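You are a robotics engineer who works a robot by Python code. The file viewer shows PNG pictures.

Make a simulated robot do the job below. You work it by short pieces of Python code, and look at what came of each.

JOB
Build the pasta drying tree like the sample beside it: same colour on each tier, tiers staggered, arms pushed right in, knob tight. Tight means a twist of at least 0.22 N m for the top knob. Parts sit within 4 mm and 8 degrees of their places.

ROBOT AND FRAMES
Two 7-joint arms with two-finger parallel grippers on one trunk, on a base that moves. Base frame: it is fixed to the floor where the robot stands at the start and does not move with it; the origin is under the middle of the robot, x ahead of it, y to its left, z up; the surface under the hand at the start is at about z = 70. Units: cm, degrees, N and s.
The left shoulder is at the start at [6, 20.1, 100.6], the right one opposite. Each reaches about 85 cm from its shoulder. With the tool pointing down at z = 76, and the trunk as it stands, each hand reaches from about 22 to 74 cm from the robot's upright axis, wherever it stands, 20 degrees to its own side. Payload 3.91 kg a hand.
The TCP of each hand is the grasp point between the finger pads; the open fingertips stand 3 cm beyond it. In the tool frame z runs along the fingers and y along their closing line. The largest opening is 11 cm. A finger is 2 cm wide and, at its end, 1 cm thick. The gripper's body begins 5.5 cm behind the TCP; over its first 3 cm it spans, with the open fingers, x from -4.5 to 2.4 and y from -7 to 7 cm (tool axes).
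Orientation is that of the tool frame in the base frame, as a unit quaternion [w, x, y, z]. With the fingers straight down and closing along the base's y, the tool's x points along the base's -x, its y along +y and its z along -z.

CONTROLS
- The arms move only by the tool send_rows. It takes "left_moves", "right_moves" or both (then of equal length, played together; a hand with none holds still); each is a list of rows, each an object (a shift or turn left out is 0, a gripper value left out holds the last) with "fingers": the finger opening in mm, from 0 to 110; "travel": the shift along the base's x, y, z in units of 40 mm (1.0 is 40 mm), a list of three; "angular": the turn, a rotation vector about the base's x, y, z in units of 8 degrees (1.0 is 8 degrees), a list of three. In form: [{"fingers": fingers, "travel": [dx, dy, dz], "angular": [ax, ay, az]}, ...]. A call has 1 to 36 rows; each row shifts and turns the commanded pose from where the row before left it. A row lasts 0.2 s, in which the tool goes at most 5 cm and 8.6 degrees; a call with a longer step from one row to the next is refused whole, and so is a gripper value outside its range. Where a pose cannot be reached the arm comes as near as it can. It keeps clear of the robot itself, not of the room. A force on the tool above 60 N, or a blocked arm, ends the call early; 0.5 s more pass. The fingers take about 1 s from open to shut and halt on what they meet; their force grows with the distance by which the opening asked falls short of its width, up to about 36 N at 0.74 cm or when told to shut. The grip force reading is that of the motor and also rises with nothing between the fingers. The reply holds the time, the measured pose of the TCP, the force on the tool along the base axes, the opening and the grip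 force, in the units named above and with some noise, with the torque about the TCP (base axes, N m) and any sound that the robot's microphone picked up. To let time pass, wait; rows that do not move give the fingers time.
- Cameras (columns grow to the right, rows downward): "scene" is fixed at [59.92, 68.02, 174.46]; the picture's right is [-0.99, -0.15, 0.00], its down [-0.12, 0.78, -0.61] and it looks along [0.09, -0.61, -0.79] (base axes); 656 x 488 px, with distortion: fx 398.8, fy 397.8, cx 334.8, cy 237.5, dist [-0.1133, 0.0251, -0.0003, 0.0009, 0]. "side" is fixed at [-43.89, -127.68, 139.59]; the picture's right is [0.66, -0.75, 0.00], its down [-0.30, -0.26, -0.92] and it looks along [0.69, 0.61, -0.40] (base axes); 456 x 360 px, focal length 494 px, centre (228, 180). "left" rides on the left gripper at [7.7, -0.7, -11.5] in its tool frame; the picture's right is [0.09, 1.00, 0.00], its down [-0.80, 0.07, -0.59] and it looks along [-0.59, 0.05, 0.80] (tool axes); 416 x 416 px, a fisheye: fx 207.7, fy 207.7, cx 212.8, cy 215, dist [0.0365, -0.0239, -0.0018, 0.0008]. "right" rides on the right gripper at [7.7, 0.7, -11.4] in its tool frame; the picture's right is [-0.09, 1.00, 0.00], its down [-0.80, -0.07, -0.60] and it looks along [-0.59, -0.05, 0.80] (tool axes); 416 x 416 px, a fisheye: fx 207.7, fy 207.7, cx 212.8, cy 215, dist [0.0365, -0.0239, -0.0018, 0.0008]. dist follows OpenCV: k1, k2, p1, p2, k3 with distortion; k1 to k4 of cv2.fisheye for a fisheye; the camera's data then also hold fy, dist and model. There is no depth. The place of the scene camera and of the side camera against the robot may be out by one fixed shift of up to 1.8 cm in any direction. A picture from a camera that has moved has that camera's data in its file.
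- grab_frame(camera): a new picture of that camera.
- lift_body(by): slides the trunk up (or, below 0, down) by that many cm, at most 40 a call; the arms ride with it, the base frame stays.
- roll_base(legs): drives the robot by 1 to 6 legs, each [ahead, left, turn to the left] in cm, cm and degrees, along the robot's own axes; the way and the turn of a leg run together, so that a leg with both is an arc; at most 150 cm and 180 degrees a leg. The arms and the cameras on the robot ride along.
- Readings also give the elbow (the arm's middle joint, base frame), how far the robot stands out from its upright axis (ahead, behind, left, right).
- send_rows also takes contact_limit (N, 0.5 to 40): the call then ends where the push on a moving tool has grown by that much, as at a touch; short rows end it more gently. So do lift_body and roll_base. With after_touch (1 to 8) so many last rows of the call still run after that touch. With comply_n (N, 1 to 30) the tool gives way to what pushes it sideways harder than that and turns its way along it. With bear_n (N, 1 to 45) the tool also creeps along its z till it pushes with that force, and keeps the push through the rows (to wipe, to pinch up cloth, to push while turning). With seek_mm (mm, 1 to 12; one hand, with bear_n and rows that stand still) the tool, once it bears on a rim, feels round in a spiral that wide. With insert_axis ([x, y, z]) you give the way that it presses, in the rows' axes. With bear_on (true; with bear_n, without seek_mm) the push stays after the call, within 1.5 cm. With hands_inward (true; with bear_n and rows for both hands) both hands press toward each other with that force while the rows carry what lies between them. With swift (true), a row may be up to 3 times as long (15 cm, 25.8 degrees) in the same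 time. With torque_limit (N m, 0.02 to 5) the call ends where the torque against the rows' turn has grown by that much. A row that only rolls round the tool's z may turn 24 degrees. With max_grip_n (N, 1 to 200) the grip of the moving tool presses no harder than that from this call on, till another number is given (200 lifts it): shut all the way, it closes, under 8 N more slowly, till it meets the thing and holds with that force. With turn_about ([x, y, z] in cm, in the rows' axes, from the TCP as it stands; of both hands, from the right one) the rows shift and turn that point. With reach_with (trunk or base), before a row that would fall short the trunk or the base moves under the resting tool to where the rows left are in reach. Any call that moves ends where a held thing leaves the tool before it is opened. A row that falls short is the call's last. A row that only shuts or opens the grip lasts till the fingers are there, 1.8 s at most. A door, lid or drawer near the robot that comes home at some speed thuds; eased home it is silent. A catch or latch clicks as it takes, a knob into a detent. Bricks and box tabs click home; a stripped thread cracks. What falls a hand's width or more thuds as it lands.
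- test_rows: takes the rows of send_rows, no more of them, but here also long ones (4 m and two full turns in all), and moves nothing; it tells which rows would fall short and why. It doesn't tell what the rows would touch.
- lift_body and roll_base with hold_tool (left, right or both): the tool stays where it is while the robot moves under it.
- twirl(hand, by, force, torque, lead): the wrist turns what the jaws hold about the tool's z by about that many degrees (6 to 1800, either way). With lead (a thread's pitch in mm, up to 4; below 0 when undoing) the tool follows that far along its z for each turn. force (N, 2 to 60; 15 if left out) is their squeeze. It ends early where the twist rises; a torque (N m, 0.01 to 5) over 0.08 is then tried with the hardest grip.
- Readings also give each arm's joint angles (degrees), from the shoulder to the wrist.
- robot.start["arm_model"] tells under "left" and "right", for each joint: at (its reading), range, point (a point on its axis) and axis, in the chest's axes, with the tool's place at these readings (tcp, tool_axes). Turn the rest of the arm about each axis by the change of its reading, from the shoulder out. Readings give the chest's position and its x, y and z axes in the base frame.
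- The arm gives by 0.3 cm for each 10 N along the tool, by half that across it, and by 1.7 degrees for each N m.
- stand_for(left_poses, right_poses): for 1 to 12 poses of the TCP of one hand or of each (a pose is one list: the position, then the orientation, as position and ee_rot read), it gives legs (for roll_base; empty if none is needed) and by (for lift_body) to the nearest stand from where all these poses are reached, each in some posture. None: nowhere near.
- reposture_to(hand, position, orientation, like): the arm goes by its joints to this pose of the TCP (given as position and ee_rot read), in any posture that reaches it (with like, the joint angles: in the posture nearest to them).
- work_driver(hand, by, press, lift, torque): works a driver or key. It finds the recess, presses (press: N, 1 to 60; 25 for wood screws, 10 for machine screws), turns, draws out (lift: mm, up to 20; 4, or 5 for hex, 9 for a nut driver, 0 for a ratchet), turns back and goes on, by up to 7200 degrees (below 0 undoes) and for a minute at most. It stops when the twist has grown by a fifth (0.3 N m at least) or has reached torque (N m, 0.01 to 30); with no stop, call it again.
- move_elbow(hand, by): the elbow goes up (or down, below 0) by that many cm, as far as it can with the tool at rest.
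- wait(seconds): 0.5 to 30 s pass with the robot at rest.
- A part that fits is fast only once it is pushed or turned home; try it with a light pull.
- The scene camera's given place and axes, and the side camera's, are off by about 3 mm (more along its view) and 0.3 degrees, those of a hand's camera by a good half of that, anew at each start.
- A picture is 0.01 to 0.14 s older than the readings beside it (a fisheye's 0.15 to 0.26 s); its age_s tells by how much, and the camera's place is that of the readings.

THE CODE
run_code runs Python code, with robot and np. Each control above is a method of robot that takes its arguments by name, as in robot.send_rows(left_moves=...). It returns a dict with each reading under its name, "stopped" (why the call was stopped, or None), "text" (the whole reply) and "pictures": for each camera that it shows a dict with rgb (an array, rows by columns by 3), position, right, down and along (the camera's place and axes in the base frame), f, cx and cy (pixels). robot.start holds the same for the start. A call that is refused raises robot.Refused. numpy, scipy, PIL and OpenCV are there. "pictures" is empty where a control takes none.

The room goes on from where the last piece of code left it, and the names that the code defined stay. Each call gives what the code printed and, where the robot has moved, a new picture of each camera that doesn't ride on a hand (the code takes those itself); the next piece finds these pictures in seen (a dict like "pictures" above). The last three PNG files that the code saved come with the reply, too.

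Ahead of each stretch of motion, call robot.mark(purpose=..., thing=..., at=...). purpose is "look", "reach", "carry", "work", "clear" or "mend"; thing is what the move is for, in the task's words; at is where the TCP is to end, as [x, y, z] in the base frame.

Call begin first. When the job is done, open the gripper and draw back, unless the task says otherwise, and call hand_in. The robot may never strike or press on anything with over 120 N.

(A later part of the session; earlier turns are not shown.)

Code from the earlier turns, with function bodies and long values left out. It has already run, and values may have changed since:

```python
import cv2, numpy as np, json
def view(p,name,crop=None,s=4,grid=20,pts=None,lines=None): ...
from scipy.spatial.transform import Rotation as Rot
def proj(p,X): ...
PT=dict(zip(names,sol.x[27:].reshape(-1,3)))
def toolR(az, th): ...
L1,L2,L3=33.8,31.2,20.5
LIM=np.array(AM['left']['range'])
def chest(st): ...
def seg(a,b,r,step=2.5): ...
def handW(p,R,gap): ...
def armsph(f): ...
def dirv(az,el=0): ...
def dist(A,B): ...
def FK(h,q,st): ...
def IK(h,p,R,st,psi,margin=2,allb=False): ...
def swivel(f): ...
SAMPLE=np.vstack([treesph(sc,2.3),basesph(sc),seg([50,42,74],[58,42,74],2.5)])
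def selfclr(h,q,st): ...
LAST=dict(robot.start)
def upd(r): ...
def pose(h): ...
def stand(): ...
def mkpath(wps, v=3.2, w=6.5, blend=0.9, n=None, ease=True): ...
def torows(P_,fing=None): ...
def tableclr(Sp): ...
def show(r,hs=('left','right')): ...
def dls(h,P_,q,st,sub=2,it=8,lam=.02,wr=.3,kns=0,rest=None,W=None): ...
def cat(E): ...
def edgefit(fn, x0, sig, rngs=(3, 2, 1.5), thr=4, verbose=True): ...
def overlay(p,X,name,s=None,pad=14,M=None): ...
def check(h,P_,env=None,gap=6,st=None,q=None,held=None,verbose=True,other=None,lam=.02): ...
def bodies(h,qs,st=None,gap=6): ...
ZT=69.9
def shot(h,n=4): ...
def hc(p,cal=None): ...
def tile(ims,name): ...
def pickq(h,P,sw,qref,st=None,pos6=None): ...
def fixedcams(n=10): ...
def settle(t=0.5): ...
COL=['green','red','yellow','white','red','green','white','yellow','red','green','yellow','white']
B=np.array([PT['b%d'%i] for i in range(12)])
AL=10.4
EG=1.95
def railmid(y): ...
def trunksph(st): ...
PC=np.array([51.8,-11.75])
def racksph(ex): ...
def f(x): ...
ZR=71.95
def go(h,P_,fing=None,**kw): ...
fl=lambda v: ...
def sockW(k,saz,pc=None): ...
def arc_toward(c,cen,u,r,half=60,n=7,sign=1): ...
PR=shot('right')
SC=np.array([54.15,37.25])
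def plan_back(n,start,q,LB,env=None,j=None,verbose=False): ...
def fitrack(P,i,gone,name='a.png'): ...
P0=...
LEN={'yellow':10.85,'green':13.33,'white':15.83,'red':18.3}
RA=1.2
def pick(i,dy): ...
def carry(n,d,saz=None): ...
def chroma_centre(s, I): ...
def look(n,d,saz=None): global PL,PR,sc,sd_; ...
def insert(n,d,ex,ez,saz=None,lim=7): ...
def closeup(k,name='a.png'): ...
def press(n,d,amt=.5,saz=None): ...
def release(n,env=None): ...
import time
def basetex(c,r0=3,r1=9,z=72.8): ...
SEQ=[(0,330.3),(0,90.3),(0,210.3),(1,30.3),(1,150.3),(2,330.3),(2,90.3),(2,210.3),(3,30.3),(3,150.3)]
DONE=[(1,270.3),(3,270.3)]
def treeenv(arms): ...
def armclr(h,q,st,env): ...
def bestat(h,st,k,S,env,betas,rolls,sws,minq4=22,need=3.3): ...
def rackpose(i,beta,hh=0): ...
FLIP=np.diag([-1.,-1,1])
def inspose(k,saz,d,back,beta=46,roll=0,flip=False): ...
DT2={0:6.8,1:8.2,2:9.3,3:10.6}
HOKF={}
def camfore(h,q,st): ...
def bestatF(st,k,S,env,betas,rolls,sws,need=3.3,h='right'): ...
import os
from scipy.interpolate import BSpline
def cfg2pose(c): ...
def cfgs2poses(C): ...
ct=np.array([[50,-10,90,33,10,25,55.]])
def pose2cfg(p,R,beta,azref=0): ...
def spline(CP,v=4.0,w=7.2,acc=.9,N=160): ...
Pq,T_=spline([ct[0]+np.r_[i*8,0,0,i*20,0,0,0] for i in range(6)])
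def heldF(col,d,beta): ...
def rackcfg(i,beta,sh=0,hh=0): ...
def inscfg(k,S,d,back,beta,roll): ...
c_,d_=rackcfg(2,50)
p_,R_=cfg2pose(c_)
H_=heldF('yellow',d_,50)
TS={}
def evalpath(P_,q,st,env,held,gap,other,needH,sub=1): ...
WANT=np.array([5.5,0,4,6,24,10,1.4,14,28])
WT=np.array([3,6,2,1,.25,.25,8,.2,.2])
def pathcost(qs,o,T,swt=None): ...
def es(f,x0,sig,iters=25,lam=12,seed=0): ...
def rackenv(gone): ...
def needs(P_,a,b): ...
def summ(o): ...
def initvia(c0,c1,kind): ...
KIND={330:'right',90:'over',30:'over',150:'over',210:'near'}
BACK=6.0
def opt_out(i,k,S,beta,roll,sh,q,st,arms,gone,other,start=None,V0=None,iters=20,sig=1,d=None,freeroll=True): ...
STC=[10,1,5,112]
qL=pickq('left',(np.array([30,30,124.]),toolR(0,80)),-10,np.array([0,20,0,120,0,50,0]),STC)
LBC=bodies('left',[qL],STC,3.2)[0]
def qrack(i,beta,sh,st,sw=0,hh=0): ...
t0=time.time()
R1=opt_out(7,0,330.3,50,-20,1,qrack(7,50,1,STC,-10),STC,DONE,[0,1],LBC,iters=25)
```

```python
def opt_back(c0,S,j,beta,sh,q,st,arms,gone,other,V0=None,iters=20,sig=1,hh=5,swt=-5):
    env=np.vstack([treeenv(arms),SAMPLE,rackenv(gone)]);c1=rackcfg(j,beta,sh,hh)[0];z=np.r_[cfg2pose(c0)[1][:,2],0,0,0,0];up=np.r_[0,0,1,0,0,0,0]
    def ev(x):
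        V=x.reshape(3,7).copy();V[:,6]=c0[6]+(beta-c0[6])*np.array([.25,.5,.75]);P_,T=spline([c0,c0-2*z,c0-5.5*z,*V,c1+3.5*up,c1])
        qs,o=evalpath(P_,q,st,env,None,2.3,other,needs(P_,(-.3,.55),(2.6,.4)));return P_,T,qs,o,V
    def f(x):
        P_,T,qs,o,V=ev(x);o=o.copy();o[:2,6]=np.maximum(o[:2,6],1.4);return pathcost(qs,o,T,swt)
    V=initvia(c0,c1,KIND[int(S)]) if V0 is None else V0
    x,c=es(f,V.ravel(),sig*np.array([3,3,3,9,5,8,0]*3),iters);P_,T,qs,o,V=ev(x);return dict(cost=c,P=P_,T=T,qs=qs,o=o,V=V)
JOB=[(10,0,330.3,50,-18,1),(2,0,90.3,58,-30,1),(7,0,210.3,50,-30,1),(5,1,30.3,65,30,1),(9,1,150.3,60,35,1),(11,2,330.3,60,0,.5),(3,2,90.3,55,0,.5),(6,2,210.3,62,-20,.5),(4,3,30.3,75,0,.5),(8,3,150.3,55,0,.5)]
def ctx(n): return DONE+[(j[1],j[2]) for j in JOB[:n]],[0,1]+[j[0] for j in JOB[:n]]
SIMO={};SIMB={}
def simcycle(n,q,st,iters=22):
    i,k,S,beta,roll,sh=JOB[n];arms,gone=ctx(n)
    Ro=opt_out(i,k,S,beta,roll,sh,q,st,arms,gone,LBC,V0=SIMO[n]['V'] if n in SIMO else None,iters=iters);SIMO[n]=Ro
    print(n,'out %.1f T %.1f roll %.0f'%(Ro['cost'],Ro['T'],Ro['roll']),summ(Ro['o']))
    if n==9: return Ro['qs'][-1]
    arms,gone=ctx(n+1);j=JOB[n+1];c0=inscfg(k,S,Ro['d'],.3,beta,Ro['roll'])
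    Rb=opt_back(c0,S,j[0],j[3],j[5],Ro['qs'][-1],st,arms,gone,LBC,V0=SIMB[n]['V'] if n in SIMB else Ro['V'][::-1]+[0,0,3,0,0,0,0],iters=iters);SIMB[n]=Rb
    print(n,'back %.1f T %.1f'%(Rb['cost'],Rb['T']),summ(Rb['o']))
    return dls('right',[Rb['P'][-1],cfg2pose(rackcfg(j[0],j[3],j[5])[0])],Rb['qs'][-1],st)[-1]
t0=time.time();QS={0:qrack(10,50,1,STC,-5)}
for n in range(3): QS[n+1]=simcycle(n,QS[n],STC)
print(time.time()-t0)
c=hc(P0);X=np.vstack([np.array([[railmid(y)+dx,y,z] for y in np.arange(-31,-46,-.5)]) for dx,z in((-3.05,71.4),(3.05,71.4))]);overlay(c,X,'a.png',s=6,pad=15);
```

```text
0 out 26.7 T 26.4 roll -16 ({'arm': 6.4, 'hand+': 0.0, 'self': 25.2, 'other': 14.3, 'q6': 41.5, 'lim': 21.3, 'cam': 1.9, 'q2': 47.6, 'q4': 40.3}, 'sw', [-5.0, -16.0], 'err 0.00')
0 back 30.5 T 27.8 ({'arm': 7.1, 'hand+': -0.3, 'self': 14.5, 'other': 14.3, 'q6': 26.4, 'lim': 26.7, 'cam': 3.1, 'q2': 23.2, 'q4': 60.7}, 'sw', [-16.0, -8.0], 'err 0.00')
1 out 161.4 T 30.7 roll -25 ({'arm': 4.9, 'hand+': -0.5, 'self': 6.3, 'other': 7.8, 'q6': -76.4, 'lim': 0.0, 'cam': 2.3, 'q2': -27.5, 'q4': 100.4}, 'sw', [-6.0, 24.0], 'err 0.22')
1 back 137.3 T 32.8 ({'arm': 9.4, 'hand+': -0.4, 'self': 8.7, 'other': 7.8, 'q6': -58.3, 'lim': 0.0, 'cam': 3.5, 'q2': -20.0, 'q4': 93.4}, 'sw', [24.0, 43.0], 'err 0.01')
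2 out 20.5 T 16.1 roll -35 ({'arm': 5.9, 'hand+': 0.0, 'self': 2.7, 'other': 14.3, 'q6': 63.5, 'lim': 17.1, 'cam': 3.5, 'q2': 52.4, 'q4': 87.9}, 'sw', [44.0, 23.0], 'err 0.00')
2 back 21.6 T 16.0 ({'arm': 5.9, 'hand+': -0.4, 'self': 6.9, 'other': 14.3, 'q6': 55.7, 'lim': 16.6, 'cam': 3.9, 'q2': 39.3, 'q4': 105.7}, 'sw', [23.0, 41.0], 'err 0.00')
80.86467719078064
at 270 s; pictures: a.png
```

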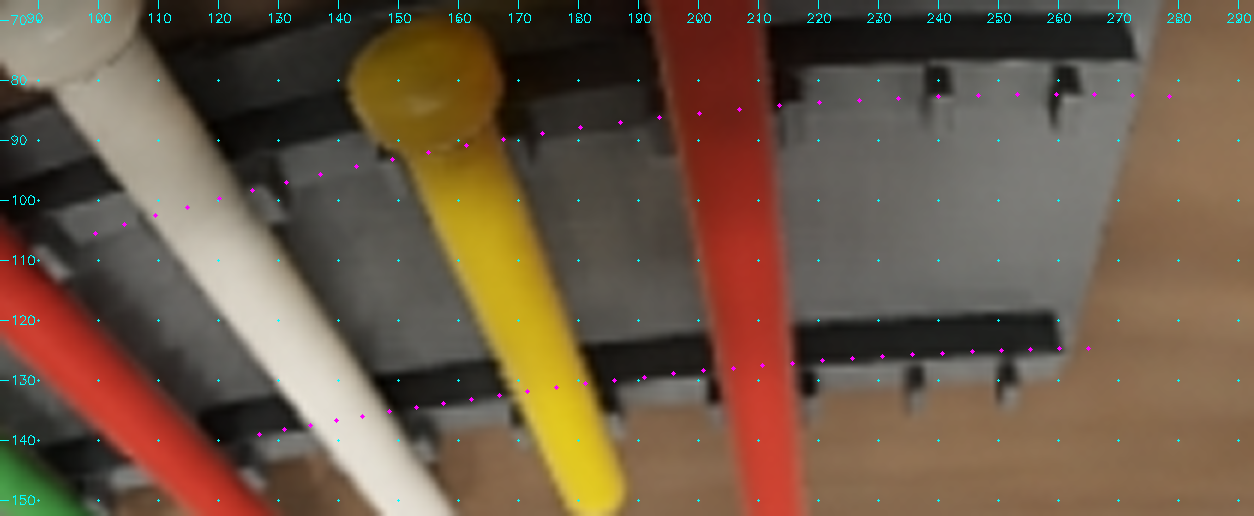

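```python
for n in (0,1,2,3,4): JOB[n]=JOB[n][:5]+(.7,)
i,k,S,beta,roll,sh=JOB[1];arms,gone=ctx(1);t0=time.time()
for nm,V in {'a':[[48,-46,100,5,15,0],[50,-25,121,-25,20,-5],[50,5,113,-70,15,-15]],'b':[[44,-42,98,15,20,10],[42,-18,108,-10,30,0],[44,6,104,-60,20,-15]],'c':[[56,-48,100,10,15,0],[58,-25,120,-20,20,0],[54,6,112,-70,15,-15]]}.items():
    Ro=opt_out(i,k,S,beta,roll,sh,QS[1],STC,arms,gone,LBC,V0=np.c_[np.array(V,float),[beta]*3],iters=22);print(nm,'%.1f T %.1f roll %.0f'%(Ro['cost'],Ro['T'],Ro['roll']),summ(Ro['o']),Ro['V'][:,:6].round().tolist(),time.time()-t0)
    if Ro['cost']<SIMO[1]['cost']: SIMO[1]=Ro
print(SIMO[1]['qs'][::3].round().astype(int))
```

```text
a 143.2 T 32.5 roll -25 ({'arm': 5.3, 'hand+': -0.0, 'self': 9.3, 'other': 7.7, 'q6': -65.0, 'lim': 0.0, 'cam': 4.3, 'q2': -2.6, 'q4': 101.4}, 'sw', [-6.0, 25.0], 'err 0.03') [[48.0, -49.0, 101.0, -8.0, 13.0, 21.0], [53.0, -35.0, 116.0, -35.0, 17.0, -2.0], [56.0, 8.0, 119.0, -52.0, 25.0, -29.0]] 21.32647681236267
b 100.0 T 26.6 roll -29 ({'arm': 5.3, 'hand+': -0.1, 'self': 2.9, 'other': 4.2, 'q6': -29.4, 'lim': 0.0, 'cam': 4.3, 'q2': 7.7, 'q4': 102.6}, 'sw', [-6.0, 31.0], 'err 0.01') [[47.0, -44.0, 95.0, -20.0, 20.0, 3.0], [36.0, -22.0, 92.0, -52.0, 22.0, -10.0], [40.0, 5.0, 98.0, -76.0, 21.0, -20.0]] 40.3603572845459
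c 124.1 T 32.6 roll -25 ({'arm': 5.0, 'hand+': 0.1, 'self': 9.3, 'other': 7.4, 'q6': -52.7, 'lim': 0.0, 'cam': 4.4, 'q2': 12.9, 'q4': 93.9}, 'sw', [-6.0, 26.0], 'err 0.00') [[61.0, -55.0, 98.0, -10.0, 10.0, 22.0], [60.0, -29.0, 116.0, -51.0, 18.0, -10.0], [63.0, 5.0, 108.0, -66.0, 15.0, -40.0]] 60.28199076652527
[[ 62  56  -5 118 138  35 -22]
 [ 61  47  -3 123 138  31 -19]
 [ 48  24  -4 127 150   5 -10]
 [ 20  13 -24 129 154 -13   8]
 [-16   8 -43 143 132 -15  64]
 [-53  16 -48 152 115 -15 133]
 [-71  32 -33 141 137 -22 160]
 [-74  53 -29 122 148 -28 172]
 [-72  75 -35 104 160 -29 172]
 [-71  80 -38 104 164 -26 172]]
at 270 s; pictures: none, as the robot has not moved
```

```python
def qof(c,st,sw):
    Q=[q for q in IK('right',*cfg2pose(c),st,sw,margin=0) if q[5]>0 and q[1]>0];return Q[0] if Q else None
def jseed(c0,c1,st,pos,sw=(0,0),ts=(.3,.6,.85)):
    q0,q1=qof(c0,st,sw[0]),qof(c1,st,sw[1]);V=[]
    for t,p_ in zip(ts,pos):
        q=q0+(q1-q0)*t;q[5]=max(q[5],45);c=c0+(c1-c0)*t;g=np.array(p_,float)
        for it in range(12):
            f=FK('right',q,st);W=g-(L3+EG)*f['R'][:,2];Q=[z for z in IK('right',W+L3*toolR(0,90)[:,2],toolR(0,90),st,0,margin=-400) if z[1]>0]
            if Q:q[:4]=Q[0][:4]
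        f=FK('right',q,st);V.append(pose2cfg(f['p'],f['R'],c[6],c[3]))
    return np.array(V)
c0,d0=rackcfg(i,beta,sh);c1=inscfg(k,S,d0,BACK,beta,roll)
V=jseed(c0,c1,STC,[[50,-46,102],[50,-22,120],[50,5,110]]);print(V.round())
Ro=opt_out(i,k,S,beta,roll,sh,QS[1],STC,arms,gone,LBC,V0=V,iters=35);print('%.1f T %.1f roll %.0f'%(Ro['cost'],Ro['T'],Ro['roll']),summ(Ro['o']),Ro['V'][:,:6].round().tolist())
if Ro['cost']<SIMO[1]['cost']: SIMO[1]=Ro
print(Ro['qs'][::3].round().astype(int));print(np.array([p for p,R in Ro['P']])[::3].round())
```

```text
[[  50.  -46.  102.   48.   -2.   36.   58.]
 [  50.  -22.  120.  117.   55.   41.   58.]
 [  50.    5.  110. -111.   47.  -33.   58.]]
219.7 T 37.0 roll -20 ({'arm': 6.3, 'hand+': -0.8, 'self': 5.7, 'other': -9.0, 'q6': 24.8, 'lim': 0.0, 'cam': 4.3, 'q2': 24.5, 'q4': 49.0}, 'sw', [-6.0, 90.0], 'err 6.63') [[61.0, -53.0, 96.0, 33.0, -27.0, 18.0], [77.0, -17.0, 114.0, 31.0, 33.0, -15.0], [73.0, -1.0, 101.0, -64.0, 32.0, 9.0]]
[[  62   56   -5  118  138   35  -22]
 [  62   47   -3  122  135   31  -19]
 [  70   35   10  116  104   25    1]
 [  61   29    9  103   66   29   40]
 [  31   25   -7   92   33   35   88]
 [   3   30  -21   77   10   52  130]
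 [ -11   44  -27   57    6   73  163]
 [ -23   55  -43   49   17   80  172]
 [ -37   72  -80   54   52   85  172]
 [ -47   94 -108   67   81   94  172]
 [ -60  111 -112   84   90   91  172]
 [ -84  118  -98   97   86   75  172]
 [ -99  118  -86  104   84   66  172]
 [ -92  118  -79  111   87   58  172]]
[[ 44. -40.  74.]
 [ 44. -41.  78.]
 [ 50. -45.  87.]
 [ 58. -46.  96.]
 [ 65. -40. 103.]
 [ 70. -31. 108.]
 [ 74. -20. 111.]
 [ 75. -13. 110.]
 [ 73.  -7. 107.]
 [ 70.  -3. 102.]
 [ 63.   1.  96.]
 [ 56.   5.  89.]
 [ 51.   4.  85.]]
at 270 s; pictures: none, as the robot has not moved
```

```python
SEQ=[(0,330.3),(1,30.3),(2,330.3),(3,30.3),(0,90.3),(2,90.3),(1,150.3),(3,150.3),(0,210.3),(2,210.3)]
def bestatN(st,k,S,env,betas,rolls,sws,need=3.3,h='right'):
    best=(-9,)
    for beta in betas:
        for roll in rolls:
            Ps=[inspose(k,S,DT2[k]-.4,b,beta,roll,False) for b in(.3,6.5)]
            p,R=Ps[0];H=handW(p,R,2.3);Hb=H[(H[:,:3]-p)@R[:,2]<-5.2];hk=min(dist(Hb,env),tableclr(H),dist(H,env)+1.5)
            if hk<need: continue
            for sw in sws:
                Q=[[q for q in IK(h,*P_,st,sw,margin=8) if q[5]<0 and q[1]>0] for P_ in Ps]
                if not Q[0] or not Q[1]: continue
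                q,q2=Q[0][0],Q[1][0]
                if np.abs(q2-q).max()>35 or min(q[3],q2[3])<25 or max(q[5],q2[5])>-22 or min(q[1],q2[1])<12: continue
                c=min(armclr(h,q,st,env)[0],armclr(h,q2,st,env)[0]);s=min(c,7,hk+2)-abs(roll)*.006-abs(sw)*.006
                if s>best[0]:
                    sf=min(selfclr(h,q,st),selfclr(h,q2,st));s=min(s,sf+1.5)
                    if s>best[0]:best=(s,c,sf,beta,roll,sw,q)
    return best
for st in [[10,1,5,112],[10,1,5,104],[6,-4,0,108],[2,-4,0,104],[2,-12,0,104],[4,-14,0,104],[2,-20,0,104],[4,4,0,104]]:
    o=[]
    for n,(k,S) in list(enumerate(SEQ))[4:]:
        env=np.vstack([treeenv(DONE+SEQ[:n]),SAMPLE]);b=bestatN(st,k,S,env,(46,55),(-45,-30,-15,0,15,30,45),(-40,-25,-10,5,20))
        o.append('%d/%d:%s'%(k,S,'--' if len(b)<2 else '%.1f,%.1f(%d,%d,%d)'%b[1:6]+str(b[6][4:].round().astype(int).tolist())))
    print(st,' '.join(o))
    o=[]
    for i in(2,3,5,7,9,11):
        p,R=rackpose(i,46);Q=[q for q in IK('right',p,R,st,-10,margin=3) if q[5]<0 and q[1]>0]
        o.append('%d:%s'%(i,'--' if not Q else str(Q[0][3:].round().astype(int).tolist())+'s%.0f'%selfclr('right',Q[0],st)))
    print('    ',' '.join(o))
```

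```text
[10, 1, 5, 112] 0/90:5.6,13.1(55,0,-25)[124, -58, -12] 2/90:11.2,16.8(46,0,-10)[146, -76, -28] 1/150:11.1,1.9(55,15,-40)[100, -69, -42] 3/150:15.5,7.1(46,0,5)[139, -47, -65] 0/210:6.3,4.6(46,-45,5)[-95, -54, 51] 2/210:9.5,6.0(46,-45,5)[-116, -61, 75]
     2:[116, -51, -46, -25]s14 3:[111, -58, -41, -18]s17 5:[100, -76, -36, 0]s23 7:[87, -96, -35, 21]s26 9:[70, -114, -38, 42]s30 11:[49, -129, -46, 59]s34
[10, 1, 5, 104] 0/90:5.5,14.4(55,0,-25)[130, -66, -18] 2/90:11.4,19.8(46,0,-10)[148, -86, -34] 1/150:12.6,6.4(46,0,5)[121, -34, -48] 3/150:14.7,7.4(46,0,5)[146, -62, -80] 0/210:9.1,5.5(46,-30,5)[-92, -47, 49] 2/210:7.3,6.2(55,-45,5)[-132, -73, 102]
     2:[126, -52, -42, -19]s14 3:[121, -62, -38, -11]s17 5:[109, -82, -34, 8]s20 7:[95, -101, -34, 29]s24 9:[79, -118, -39, 47]s28 11:[60, -130, -47, 62]s32
[6, -4, 0, 108] 0/90:5.3,17.6(55,0,-25)[132, -70, -24] 2/90:11.5,22.0(46,0,-10)[147, -90, -37] 1/150:10.1,6.5(55,0,5)[137, -28, -69] 3/150:21.9,7.9(46,0,5)[144, -54, -77] 0/210:8.0,3.9(46,-45,5)[-88, -56, 64] 2/210:7.3,6.8(55,-45,5)[-119, -63, 102]
     2:[123, -34, -51, -22]s11 3:[119, -41, -45, -19]s14 5:[109, -57, -37, -6]s20 7:[98, -77, -32, 12]s23 9:[84, -99, -33, 34]s27 11:[67, -118, -38, 53]s31
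[2, -4, 0, 104] 0/90:5.2,22.2(55,0,-25)[134, -76, -32] 2/90:13.7,27.2(55,0,-10)[152, -90, -45] 1/150:12.4,8.9(46,0,5)[129, -36, -64] 3/150:22.6,10.1(46,0,5)[146, -58, -87] 0/210:11.7,7.0(46,0,5)[-44, -27, 21] 2/210:17.5,5.9(46,0,5)[-123, -25, 101]
     2:[122, -31, -44, -15]s14 3:[118, -39, -39, -11]s17 5:[109, -58, -32, 2]s21 7:[97, -80, -29, 21]s24 9:[83, -103, -31, 43]s27 11:[66, -121, -37, 61]s31
[2, -12, 0, 104] 0/90:5.0,23.2(55,0,-10)[152, -81, -38] 2/90:14.2,27.7(55,-15,-10)[144, -87, -29] 1/150:12.3,9.7(46,0,5)[137, -44, -66] 3/150:22.6,11.2(46,0,5)[148, -65, -83] 0/210:11.2,4.6(46,0,20)[-44, -30, 46] 2/210:15.7,6.1(46,-15,5)[-115, -29, 112]
     2:[129, -15, -54, -17]s10 3:[126, -22, -49, -17]s11 5:[119, -37, -40, -13]s16 7:[110, -54, -33, -1]s20 9:[99, -76, -30, 18]s23 11:[86, -99, -30, 40]s26
[4, -14, 0, 104] 0/90:4.8,21.6(55,0,-10)[153, -81, -36] 2/90:14.2,26.2(55,-15,-10)[145, -89, -27] 1/150:12.4,9.2(46,0,5)[139, -47, -64] 3/150:22.6,10.3(46,0,5)[148, -67, -80] 0/210:8.7,5.4(55,0,-40)[74, -35, -95] 2/210:16.0,6.2(55,0,20)[-136, -32, 137]
     2:[133, -13, -60, -17]s7 3:[131, -20, -55, -19]s9 5:[124, -33, -45, -17]s13 7:[116, -49, -36, -7]s18 9:[105, -70, -31, 10]s22 11:[92, -92, -31, 31]s25
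[2, -20, 0, 104] 0/90:5.0,17.4(55,-45,20)[149, -63, 4] 2/90:-- 1/150:12.3,11.4(46,0,5)[143, -53, -69] 3/150:22.6,14.2(46,0,5)[149, -72, -81] 0/210:8.7,5.8(55,0,-25)[87, -24, -95] 2/210:16.0,10.9(55,0,-10)[155, -28, -154]
     2:[131, 1, -61, -11]s7 3:[130, -6, -58, -14]s8 5:[127, -20, -51, -17]s11 7:[121, -34, -42, -14]s15 9:[112, -51, -34, -3]s20 11:[101, -72, -30, 15]s23
[4, 4, 0, 104] 0/90:5.2,20.2(55,0,-25)[130, -69, -30] 2/90:11.7,25.3(46,0,-10)[144, -88, -43] 1/150:12.4,8.0(46,0,5)[116, -28, -58] 3/150:20.8,10.2(46,0,5)[146, -52, -94] 0/210:11.7,8.4(46,0,5)[-61, -32, 20] 2/210:17.6,7.9(46,0,5)[-122, -36, 83]
     2:[115, -52, -36, -6]s19 3:[109, -62, -33, 2]s20 5:[97, -84, -30, 23]s23 7:[83, -105, -33, 43]s27 9:[65, -122, -39, 61]s31 11:[41, -135, -49, 76]s35
at 270 s; pictures: none, as the robot has not moved
```

```python
STA=[12,-6,5,112];STB=[3,-2,0,104]
def relpose(st,v,az=0,th=90): 
    c,Rc=chest(st);return c+Rc@np.array(v,float),toolR(az+st[2],th)
for v,sw in(([20,36,8],-10),([20,36,8],10),([20,36,8],30),([22,36,6],30)):
    print(v,sw,[q.round().astype(int).tolist() for q in IK('left',*relpose(STA,v,30),STA,sw)])
qL=pickq('left',relpose(STA,[20,36,8],30),20,np.array([41,20,17,116,-20,50,35]),STA);LBC=bodies('left',[qL],STA,3.2)[0]
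JOB=[(10,0,330.3,50,-16,.7),(9,1,30.3,65,35,.7),(11,2,330.3,58,0,.5),(8,3,30.3,75,0,.5)]
KIND[30]='far'
_iv=initvia
def initvia(c0,c1,kind):
    if kind=='far':
        V=np.array([c0+(c1-c0)*t for t in(.25,.55,.85)]);Z=np.array([[54,-54,96],[66,-30,116],[68,-8,max(106,c1[2]+6)]]);V[:,:3]=Z;return V
    return _iv(c0,c1,kind)
def inscfg(k,S,d,back,beta,roll):
    a,u,m=sockW(k,S);return np.r_[a+(back+d)*u,(S-180)%360 if int(S) in(30,330) else S-180,AL,roll,beta]
SIMO={};SIMB={};QS={0:qrack(10,50,.7,STA,-5)};t0=time.time()
for n in range(2): QS[n+1]=simcycle(n,QS[n],STA,25)
print(time.time()-t0);print(SIMO[1]['qs'][::3].round().astype(int));print(np.array([p for p,R in SIMO[1]['P']])[::3].round())
```

```text
[20, 36, 8] -10 [[82, -38, 28, 114, 6, 83, -27]]
[20, 36, 8] 10 [[56, -31, 18, 114, -6, 83, -10]]
[20, 36, 8] 30 [[24, -28, 2, 114, -17, 87, 8]]
[22, 36, 6] 30 [[19, -25, 0, 115, -19, 83, 12], [19, -25, 0, 115, 161, -83, -168]]
0 out 26.7 T 26.4 roll -18 ({'arm': 7.7, 'hand+': 0.0, 'self': 22.5, 'other': 14.3, 'q6': 36.2, 'lim': 27.3, 'cam': 2.9, 'q2': 42.9, 'q4': 49.5}, 'sw', [-5.0, -15.0], 'err 0.00')
0 back 29.1 T 26.6 ({'arm': 8.0, 'hand+': -0.3, 'self': 23.9, 'other': 14.3, 'q6': 24.4, 'lim': 34.4, 'cam': 3.6, 'q2': 31.0, 'q4': 64.6}, 'sw', [-15.0, -2.0], 'err 0.00')
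1 out 36.8 T 35.5 roll 24 ({'arm': 8.9, 'hand+': 0.0, 'self': 20.5, 'other': 14.3, 'q6': 21.4, 'lim': 31.5, 'cam': 1.4, 'q2': 20.7, 'q4': 46.9}, 'sw', [-5.0, -29.0], 'err 0.00')
1 back 35.5 T 34.6 ({'arm': 8.9, 'hand+': -0.1, 'self': 25.4, 'other': 14.3, 'q6': 35.8, 'lim': 24.6, 'cam': 1.7, 'q2': 38.2, 'q4': 33.8}, 'sw', [-29.0, -1.0], 'err 0.00')
70.5710141658783
[[ 73  54  -2  89  65  21  47]
 [ 69  46  -5  94  61  24  52]
 [ 52  36 -15  97  44  30  61]
 [ 37  28 -19  98  30  37  65]
 [ 25  22 -17  94  19  47  65]
 [ 17  21 -12  85  15  59  62]
 [ 11  27  -5  70  13  72  57]
 [  5  37   0  59   9  79  47]
 [  1  47   3  58   4  75  33]
 [ -1  56   7  56  -1  73  18]
 [ -4  65   9  50  -5  78   3]
 [ -7  72  11  47 -10  84  -8]
 [ -7  70  11  54 -11  81 -12]]
[[ 44. -64.  74.]
 [ 45. -64.  78.]
 [ 50. -60.  87.]
 [ 55. -54.  94.]
 [ 60. -47. 102.]
 [ 65. -40. 109.]
 [ 70. -32. 115.]
 [ 73. -24. 114.]
 [ 74. -17. 108.]
 [ 73. -11. 102.]
 [ 72.  -7.  97.]
 [ 69.  -4.  94.]
 [ 66.  -4.  92.]]
at 270 s; pictures: none, as the robot has not moved
```

```python
JOB.append((7,0,90.3,52,0,.5))
QS[3]=simcycle(2,QS[2],STA,20)
i,k,S,beta,roll,sh=JOB[3];arms,gone=ctx(3);SIMO[3]=opt_out(i,k,S,beta,roll,sh,QS[3],STA,arms,gone,LBC,iters=25);print(SIMO[3]['cost'],SIMO[3]['T'],SIMO[3]['roll'],summ(SIMO[3]['o']))
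# left hand to the knob from the present stand
envL=np.vstack([treeenv(DONE),SAMPLE]);KN=np.array(PT['knob'][:2]);print(KN)
pL,RL=pose('left');R0=toolR(.3,90)
for az in(-40,-20,0,20,40,60):
    Pk=mkpath([(pL,R0),(pL+[0,0,5.5],R0),(np.array([44,-2,110.]),toolR(az*.5,90)),(np.r_[KN+[-.5,-2],96],toolR(az,90)),(np.r_[KN,80],toolR(az,90)),(np.r_[KN,73.2],toolR(az,90))],v=3.8)
    print(az,end=' ');check('left',Pk[2:],env=envL,gap=5.6,q=dls('left',Pk[:3],LAST['left_joint angles'],stand())[-1])
```

```text
2 out 26.6 T 26.5 roll -3 ({'arm': 15.3, 'hand+': 0.1, 'self': 20.9, 'other': 14.3, 'q6': 34.0, 'lim': 29.5, 'cam': 2.7, 'q2': 43.1, 'q4': 57.7}, 'sw', [-2.0, -20.0], 'err 0.00')
2 back 30.0 T 27.0 ({'arm': 14.0, 'hand+': -0.2, 'self': 23.0, 'other': 14.3, 'q6': 20.5, 'lim': 26.9, 'cam': 3.3, 'q2': 16.1, 'q4': 70.8}, 'sw', [-20.0, 4.0], 'err 0.00')
37.773349274585364 34.77516971023152 -9.479404402631245 ({'arm': 16.5, 'hand+': 0.1, 'self': 22.6, 'other': 14.3, 'q6': 16.4, 'lim': 30.7, 'cam': 1.4, 'q2': 25.3, 'q4': 49.0}, 'sw', [1.0, -13.0], 'err 0.00')
[38.39 11.87]
-40 left n 16 arm/hand/table/self/other/q6/lim [ 5.7  0.3  0.2 16.3 13.8 12.7 30.1] at [14  1 16 16  0 16  1] sw [12.  3.] err 0.0 q [ 10.  45. -22. 116. -12.  13. -54.]
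-20 left n 16 arm/hand/table/self/other/q6/lim [ 5.8  0.2  0.2 15.9 13.8 12.6 30.1] at [14  1 16 16  0 16  1] sw [12.  2.] err 0.0 q [  9.  45. -23. 116. -10.  13. -36.]
0 left n 16 arm/hand/table/self/other/q6/lim [ 5.8  0.1  0.2 13.5 13.9 12.6 30.2] at [14  1 16 16  0 16  1] sw [12.  2.] err 0.0 q [  9.  45. -24. 116.  -7.  13. -18.]
20 left n 16 arm/hand/table/self/other/q6/lim [ 5.9  0.1  0.2 12.3 13.9 12.5 30.2] at [14  1 16 16  0 16  1] sw [12.  1.] err 0.0 q [  8.  45. -24. 116.  -5.  13.   0.]
40 left n 16 arm/hand/table/self/other/q6/lim [ 5.9 -0.   0.2 12.5 13.9 12.5 30.2] at [14  1 16 16  0 16  1] sw [12.  1.] err 0.0 q [  8.  46. -25. 116.  -3.  12.  18.]
60 left n 18 arm/hand/table/self/other/q6/lim [ 6.   0.2  0.2 13.7 13.7 12.5 29.7] at [16  2 18 18  0 18  1] sw [12.  0.] err 0.0 q [  7.  46. -26. 116.  -1.  12.  36.]
at 270 s; pictures: none, as the robot has not moved
```

```python
STA=[12,-6,0,112];STB=[3,-2,0,106]
AZK=-15;R0=toolR(.3,90)
Pk=mkpath([(pL,R0),(pL+[0,0,5.8],R0),(np.array([46,-4,112.]),toolR(-5,90)),(np.r_[KN+[-1,-3.5],100],toolR(AZK,90)),(np.r_[KN+[0,-.5],87],toolR(AZK,90)),(np.r_[KN,78.5],toolR(AZK,90))],v=3.8)
qs,o=check('left',Pk,env=envL,gap=5.6);print(o[:,1].round(1));print(np.array([p for p,R in Pk]).round(1)[:8])
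q=dls('left',[Pk[-1],(np.r_[KN,73.2],toolR(AZK,90))],qs[-1],stand())[-1]
for tgt in([36,9,114],[39,9,114],[41,8,114]):
    Pu=mkpath([(np.r_[KN,73.2],toolR(AZK,90)),(np.r_[KN,82],toolR(AZK,90)),(np.r_[KN+[-1,-3.5],99],toolR(AZK,90)),(np.array(tgt,float),toolR(AZK,90))],v=3.8)
    qs2,o2=check('left',Pu,env=envL,gap=3.2,q=q)
    for st in(STA,STB):
        Bd=bodies('left',[qs2[-1]],st,3.2)[0];print('   ',st,FK('left',qs2[-1],st)['p'].round(),'sample %.1f tree %.1f'%(dist(Bd,SAMPLE),dist(Bd,treeenv(DONE+SEQ))))
print(robot.test_rows(left_moves=torows(Pk))['text'])
```

```text
left n 17 arm/hand/table/self/other/q6/lim [ 5.8  0.1  5.5 15.3 12.2 20.3 29.1] at [17  0 17 12  0 17  3] sw [12.  3.] err 0.0 q [  4.  36. -26. 118.  -9.  20. -31.]
[ 0.1  0.4  0.5  0.5  1.9  4.5  5.4  7.2  9.8 10.4 10.7  7.9  5.5  4.5  4.1  5.9  7.   7.2]
[[ 51.7 -11.7 106.6]
 [ 51.6 -11.7 107.6]
 [ 51.3 -11.3 109.8]
 [ 50.2  -9.8 111.6]
 [ 48.4  -7.3 112. ]
 [ 46.4  -4.5 111.3]
 [ 44.5  -1.8 109.7]
 [ 42.8   0.6 107.5]]
left n 13 arm/hand/table/self/other/q6/lim [ 5.8  4.5  0.2 15.  14.3 12.6 24.2] at [ 2  5  0  7  0  0 13] sw [ 2. 34.] err 0.0 q [-28.  -6. -24.  96. -22.  91. -11.]
    [12, -6, 0, 112] [ 46.  25. 123.] sample 16.3 tree 12.1
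    [3, -2, 0, 106] [ 37.  29. 117.] sample 9.2 tree 22.8
left n 13 arm/hand/table/self/other/q6/lim [ 5.8  4.5  0.2 15.  14.3 12.6 25.5] at [ 2  5  0  7  0  0 13] sw [ 2. 29.] err 0.0 q [-27.  -1. -26.  92. -20.  89. -13.]
    [12, -6, 0, 112] [ 49.  25. 123.] sample 15.3 tree 12.1
    [3, -2, 0, 106] [ 40.  29. 117.] sample 9.8 tree 22.8
left n 13 arm/hand/table/self/other/q6/lim [ 5.8  4.5  0.2 15.  14.3 12.6 26.1] at [ 2  5  0  6  0  0 13] sw [ 2. 26.] err 0.0 q [-27.   3. -26.  89. -19.  89. -13.]
    [12, -6, 0, 112] [ 51.  24. 123.] sample 15.5 tree 12.1
    [3, -2, 0, 106] [ 42.  28. 117.] sample 10.7 tree 22.8
every row is in reach
at 270 s; pictures: scene, side
```

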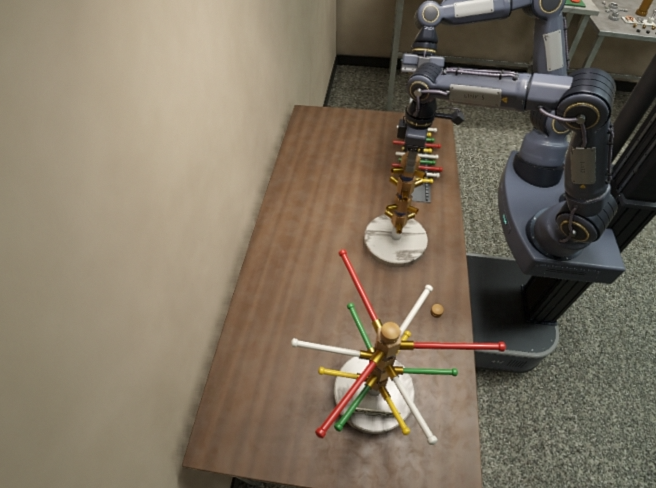

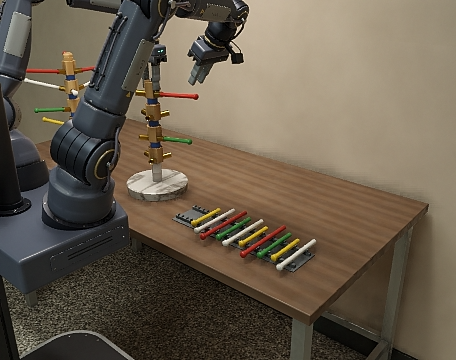

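```python
def spl_top(CP,**kw):
    # CP rows: x,y,z,az ; fingers straight down
    C=[np.r_[c[0],c[1],c[2]-EG,c[3]+180,0,0,90] for c in CP];P_,T=spline(C,**kw);return P_
pL,RL=pose('left')
Pk=spl_top([[*pL,.3],[*(pL+[0,0,3]),.3],[*(pL+[0,0,7]),.3],[46,-4,114,-5],[*(KN+[-1.5,-4]),102,AZK],[*(KN+[-.3,-1]),90,AZK],[*KN,83,AZK],[*KN,78.5,AZK]])
print(np.abs(Pk[0][1]-R0).max());qs,o=check('left',Pk,env=envL,gap=5.3);print(o[:,1].round(1));print(np.array([p for p,R in Pk]).round(1)[:7])
if o[5:,1].min()>1.5:
    robot.mark(purpose='work',thing='top hub',at=fl(pL))
    r=upd(robot.send_rows(left_moves=[{'angular':[0,0,1.25/8]}]*4+[{}]));show(r,['left'])
    robot.mark(purpose='clear',thing='top hub',at=fl(pL+[0,0,5]))
    r=upd(robot.send_rows(left_moves=[{'fingers':53}]));show(r,['left']);PL0=shot('left',6)
    robot.mark(purpose='reach',thing='knob',at=[*fl(KN),73.2])
    Pk[0]=pose('left');r=go('left',Pk);settle();PK=shot('left',6);c=hc(PK)
    uv=proj(c,[[*KN,71]])[0];tile([view(PK,None,(uv[0]-60,uv[1]-50,uv[0]+60,uv[1]+70),7,10,pts=proj(c,[[*KN,ZT],[*KN,72.2]])),view(PL0,None,(140,60,290,240),5,10)],'a.png')
```

```text
2.83276944882399e-16
left n 20 arm/hand/table/self/other/q6/lim [ 5.8  0.2  5.5 15.2 12.2 20.2 26.4] at [20  0 20 13  0 20  5] sw [12.  3.] err 0.0 q [  4.  36. -26. 118.  -9.  20. -31.]
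[ 0.2  0.3  0.8  1.   1.4  1.9  3.1  5.3  6.6  8.4 10.9 11.1 10.3  7.2  5.   4.1  4.4  5.7  6.9  7.   7.2]
[[ 51.7 -11.7 106.6]
 [ 51.7 -11.7 107.3]
 [ 51.7 -11.7 108.8]
 [ 51.5 -11.4 111. ]
 [ 50.9 -10.7 112.4]
 [ 49.8  -9.3 113.3]
 [ 48.2  -7.  113.4]]
stopped: None | t 271.5
left [ 51.66 -11.72 106.6 ] az -0.7 th 90.2 ytilt -0.0 F [0.5, -0.6, -0.9] T [0.02, 0.0, -0.04] gap 4.1 36.2 q [-33.5, 31.6, -17.8, 77.6, -10.0, 78.6, 19.5] sw 11
{"left joints allow a turn about the tool's z of": [210.0, -200.0]}
stopped: None | t 272.3
left [ 51.76 -11.61 106.69] az -0.0 th 90.3 ytilt 0.0 F [0.3, 1.0, 0.0] T [0.0, 0.02, -0.01] gap 5.32 0.0 q [-33.5, 31.6, -17.9, 77.4, -9.9, 78.7, 20.1] sw 11
{'left_mean force': [0.17, -1.02, -0.96], 'right_mean force': [0.16, -0.06, 0.19], "left joints allow a turn about the tool's z of": [210.0, -200.0]}
stopped: None | t 276.7
left [38.38 11.93 78.45] az -15.1 th 89.8 ytilt 0.1 F [0.1, 0.4, -0.2] T [0.0, 0.04, 0.0] gap 5.32 0.1 q [4.0, 35.8, -26.0, 118.9, -10.0, 19.6, -30.4] sw 3
{"left joints allow a turn about the tool's z of": [190.0, -270.0]}
at 277 s; pictures: scene, side, a.png
```

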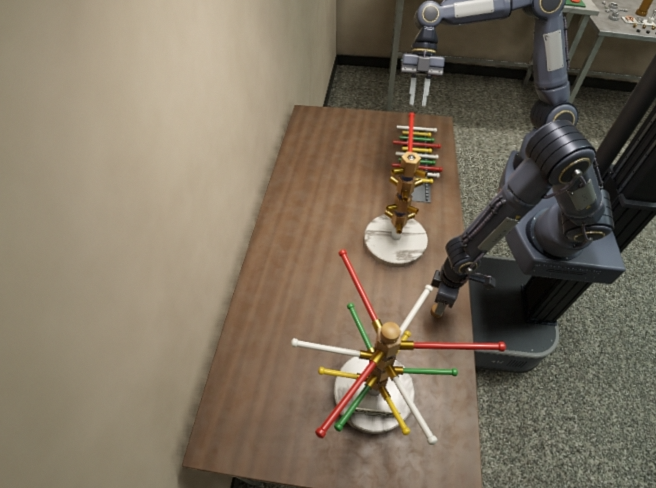

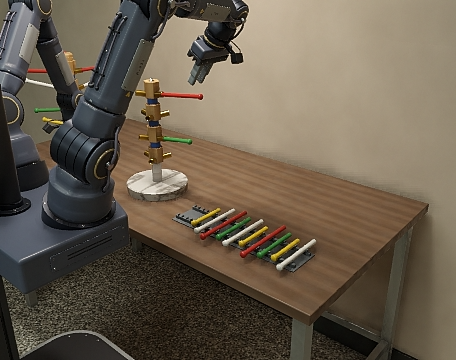

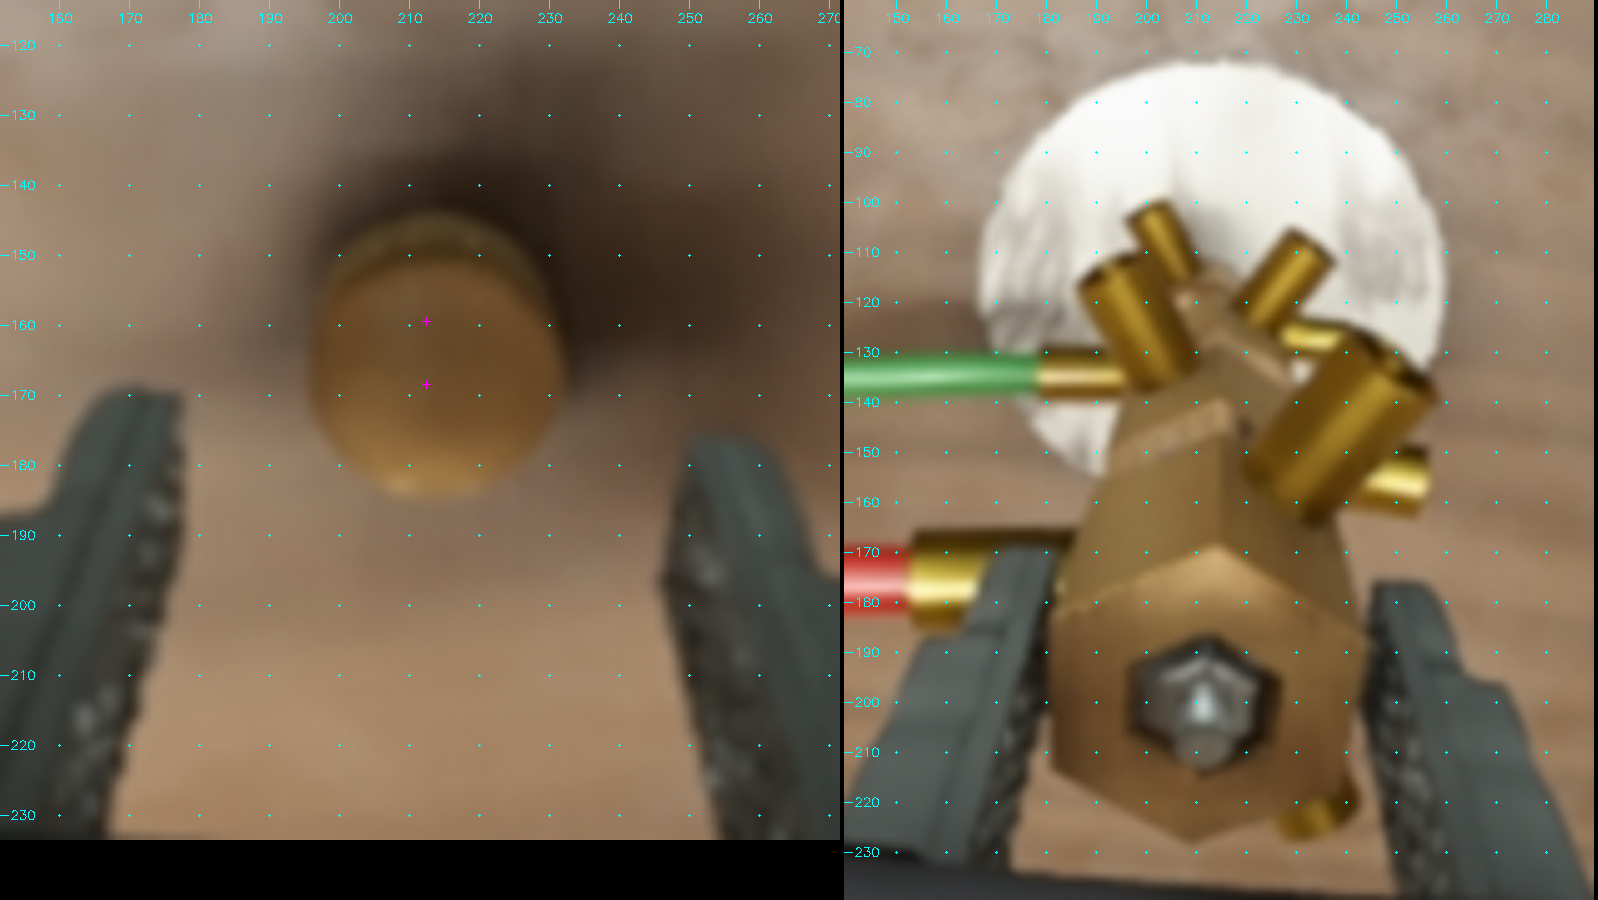

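```python
c=hc(PK);zv=np.array([0,0,1.])
def knobE(c,xy,zb,r,h):
    b=np.r_[xy,zb];return cat([arc_toward(c,b,zv,r,70,12),arc_toward(c,b+h*zv,zv,r,85,14,-1),arc_toward(c,b+h*zv,zv,r,50,8,1)])
f=lambda x:[(c,*knobE(c,x[:2],69.85,x[2],x[3]))]
x,M=edgefit(f,[*KN,1.65,1.8],[.4,.4,.15,.4],rngs=(3,2,1.5),thr=2);KF=x
a=overlay(c,f(x)[0][1],None,s=14)
sc,sd_=fixedcams(10);uv=proj(sc,[[*SC,107]])[0];b=view(sc,None,(uv[0]-18,uv[1]-18,uv[0]+18,uv[1]+22),18,10)
uv=proj(PR if False else sd_,[[*PC,106]])[0];b2=view(sd_,None,(uv[0]-18,uv[1]-18,uv[0]+18,uv[1]+22),18,10)
tile([a,b,b2],'a.png');print(x[:2]-pose('left')[0][:2],(np.r_[x[:2],71]-pose('left')[0])@pose('left')[1])
```

```text
fit [38.476, 11.97, 1.691, 2.194] sd [0.023, 0.01, 0.012, 0.06] n 34 / 34 mad px 0.12
[0.1  0.04] [-0.05  0.04  7.47]
at 277 s; pictures: none, as the robot has not moved
```

```python
print(a.shape,b.shape,b2.shape,os.getcwd(),os.listdir('.')[:20]);tile([a,b,b2],'k.png')
```

```text
(952, 896, 3) (720, 648, 3) (720, 648, 3) /workdir/runs/start0 ['now.json', '.link', '.new', 'a.png', '.mark', 'c.png', '.shown', 'printed.txt', 'pics', 'b.png']
at 277 s; pictures: none, as the robot has not moved
```

View /workdir/runs/start0/k.png

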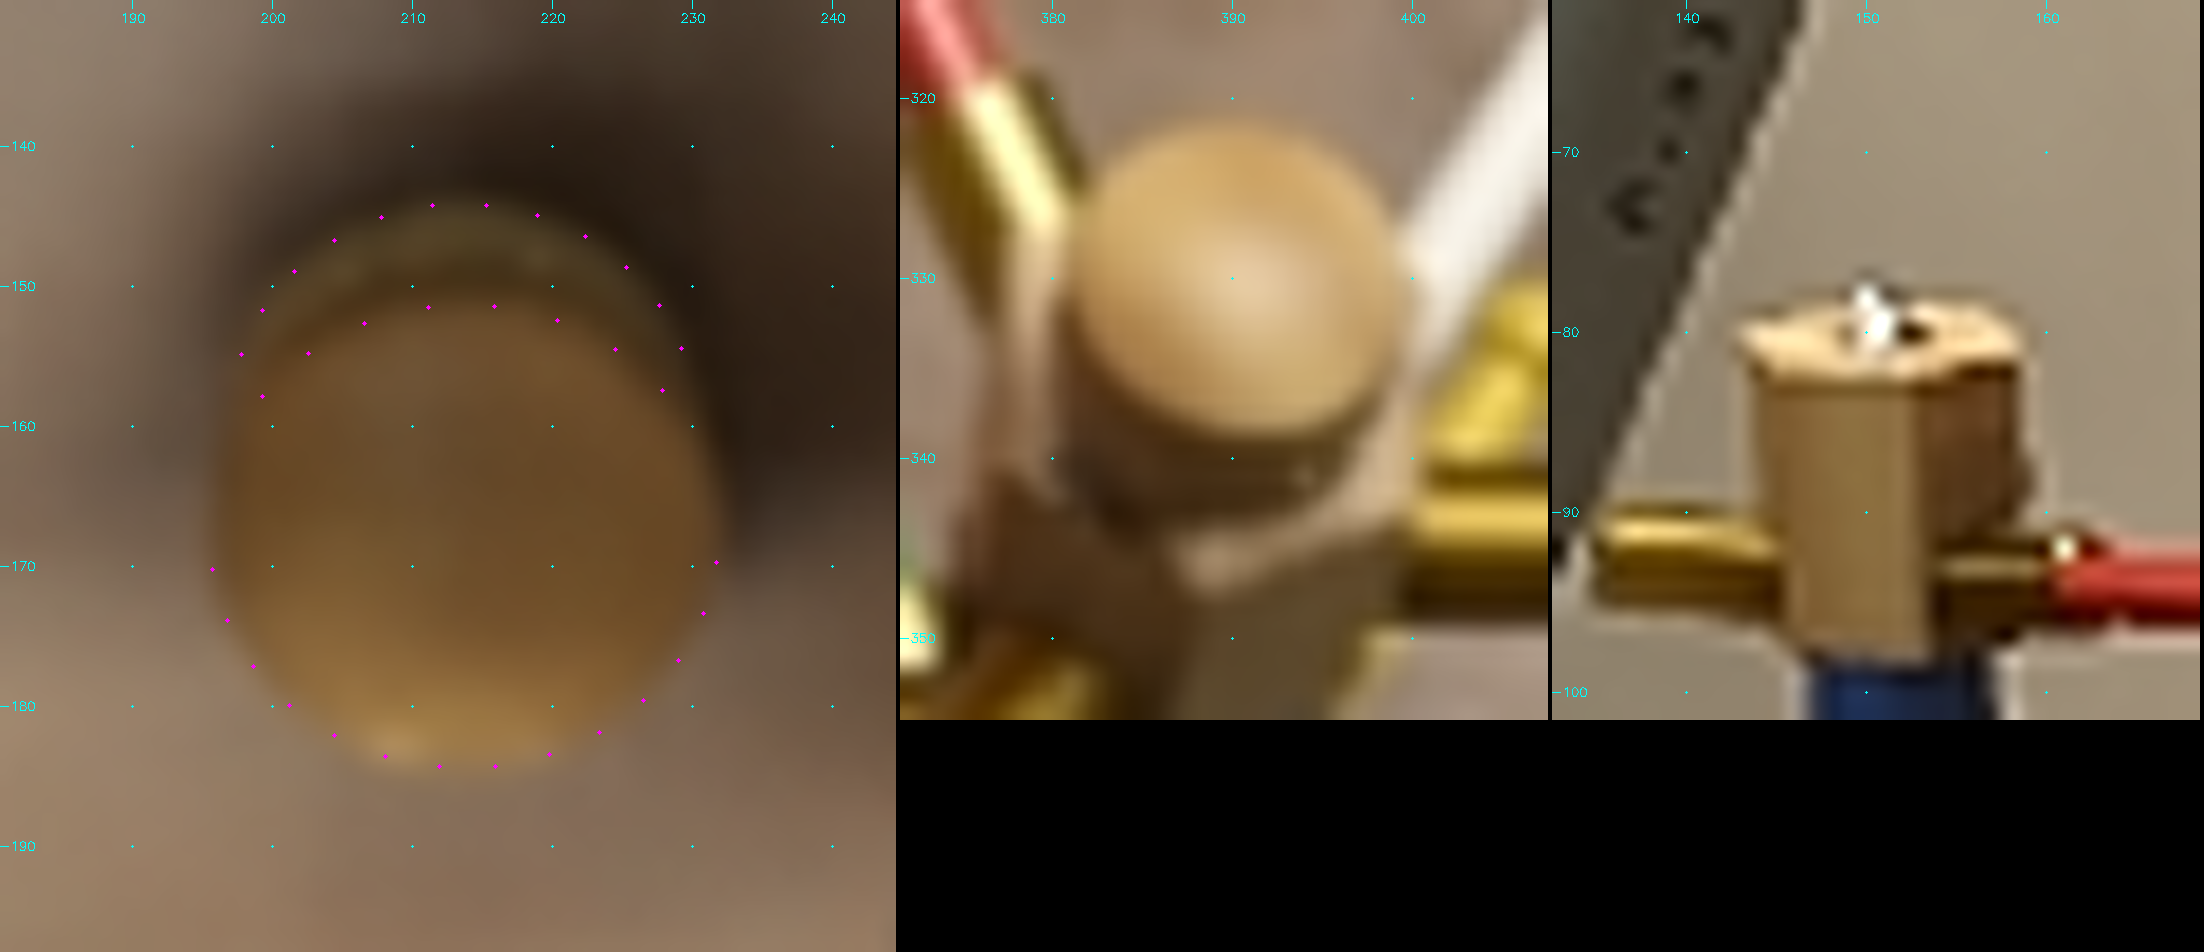

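```python
pL,RL=pose('left');pk=np.r_[KF[:2],73.2];Rk=toolR(AZK,90)
Pp=mkpath([(pL,RL),(pk,Rk)],v=1.2);rows=torows(Pp,46)+[{},{'fingers':0}]
r=upd(robot.send_rows(left_moves=rows));show(r,['left']);settle();PK2=shot('left',6);c=hc(PK2);pL,RL=pose('left')
f=lambda x:[(c,*cat([arc_toward(c,np.r_[x[:2],69.85],zv,1.69,45,8),arc_toward(c,np.r_[x[:2],69.85+x[2]],zv,1.69,55,10,-1),arc_toward(c,np.r_[x[:2],69.85+x[2]],zv,1.69,45,8,1)]))]
x,M=edgefit(f,[*KF[:2],2.2],[.4,.4,.1],rngs=(3,2,1.5),thr=2);KT=(np.r_[x[:2],69.85]-pL)@RL;print('knob bottom centre in tool',KT)
overlay(c,f(x)[0][1],'a.png',s=10,pad=22);
```

```text
stopped: None | t 279.8
left [38.42 11.99 73.14] az -15.1 th 89.7 ytilt -0.3 F [0.2, 0.2, -0.2] T [-0.01, -0.03, 0.0] gap 3.24 35.5 q [9.9, 44.8, -22.6, 116.2, -9.4, 12.6, -31.3] sw 2
{'left_mean force': [0.09, -0.07, -0.09], 'right_mean force': [-0.17, 0.01, 0.04], "left joints allow a turn about the tool's z of": [190.0, -270.0]}
fit [38.415, 11.923, 2.129] sd [0.011, 0.013, 0.022] n 26 / 26 mad px 0.21
knob bottom centre in tool [ 0.   -0.05  3.29]
at 280 s; pictures: scene, side, a.png
```

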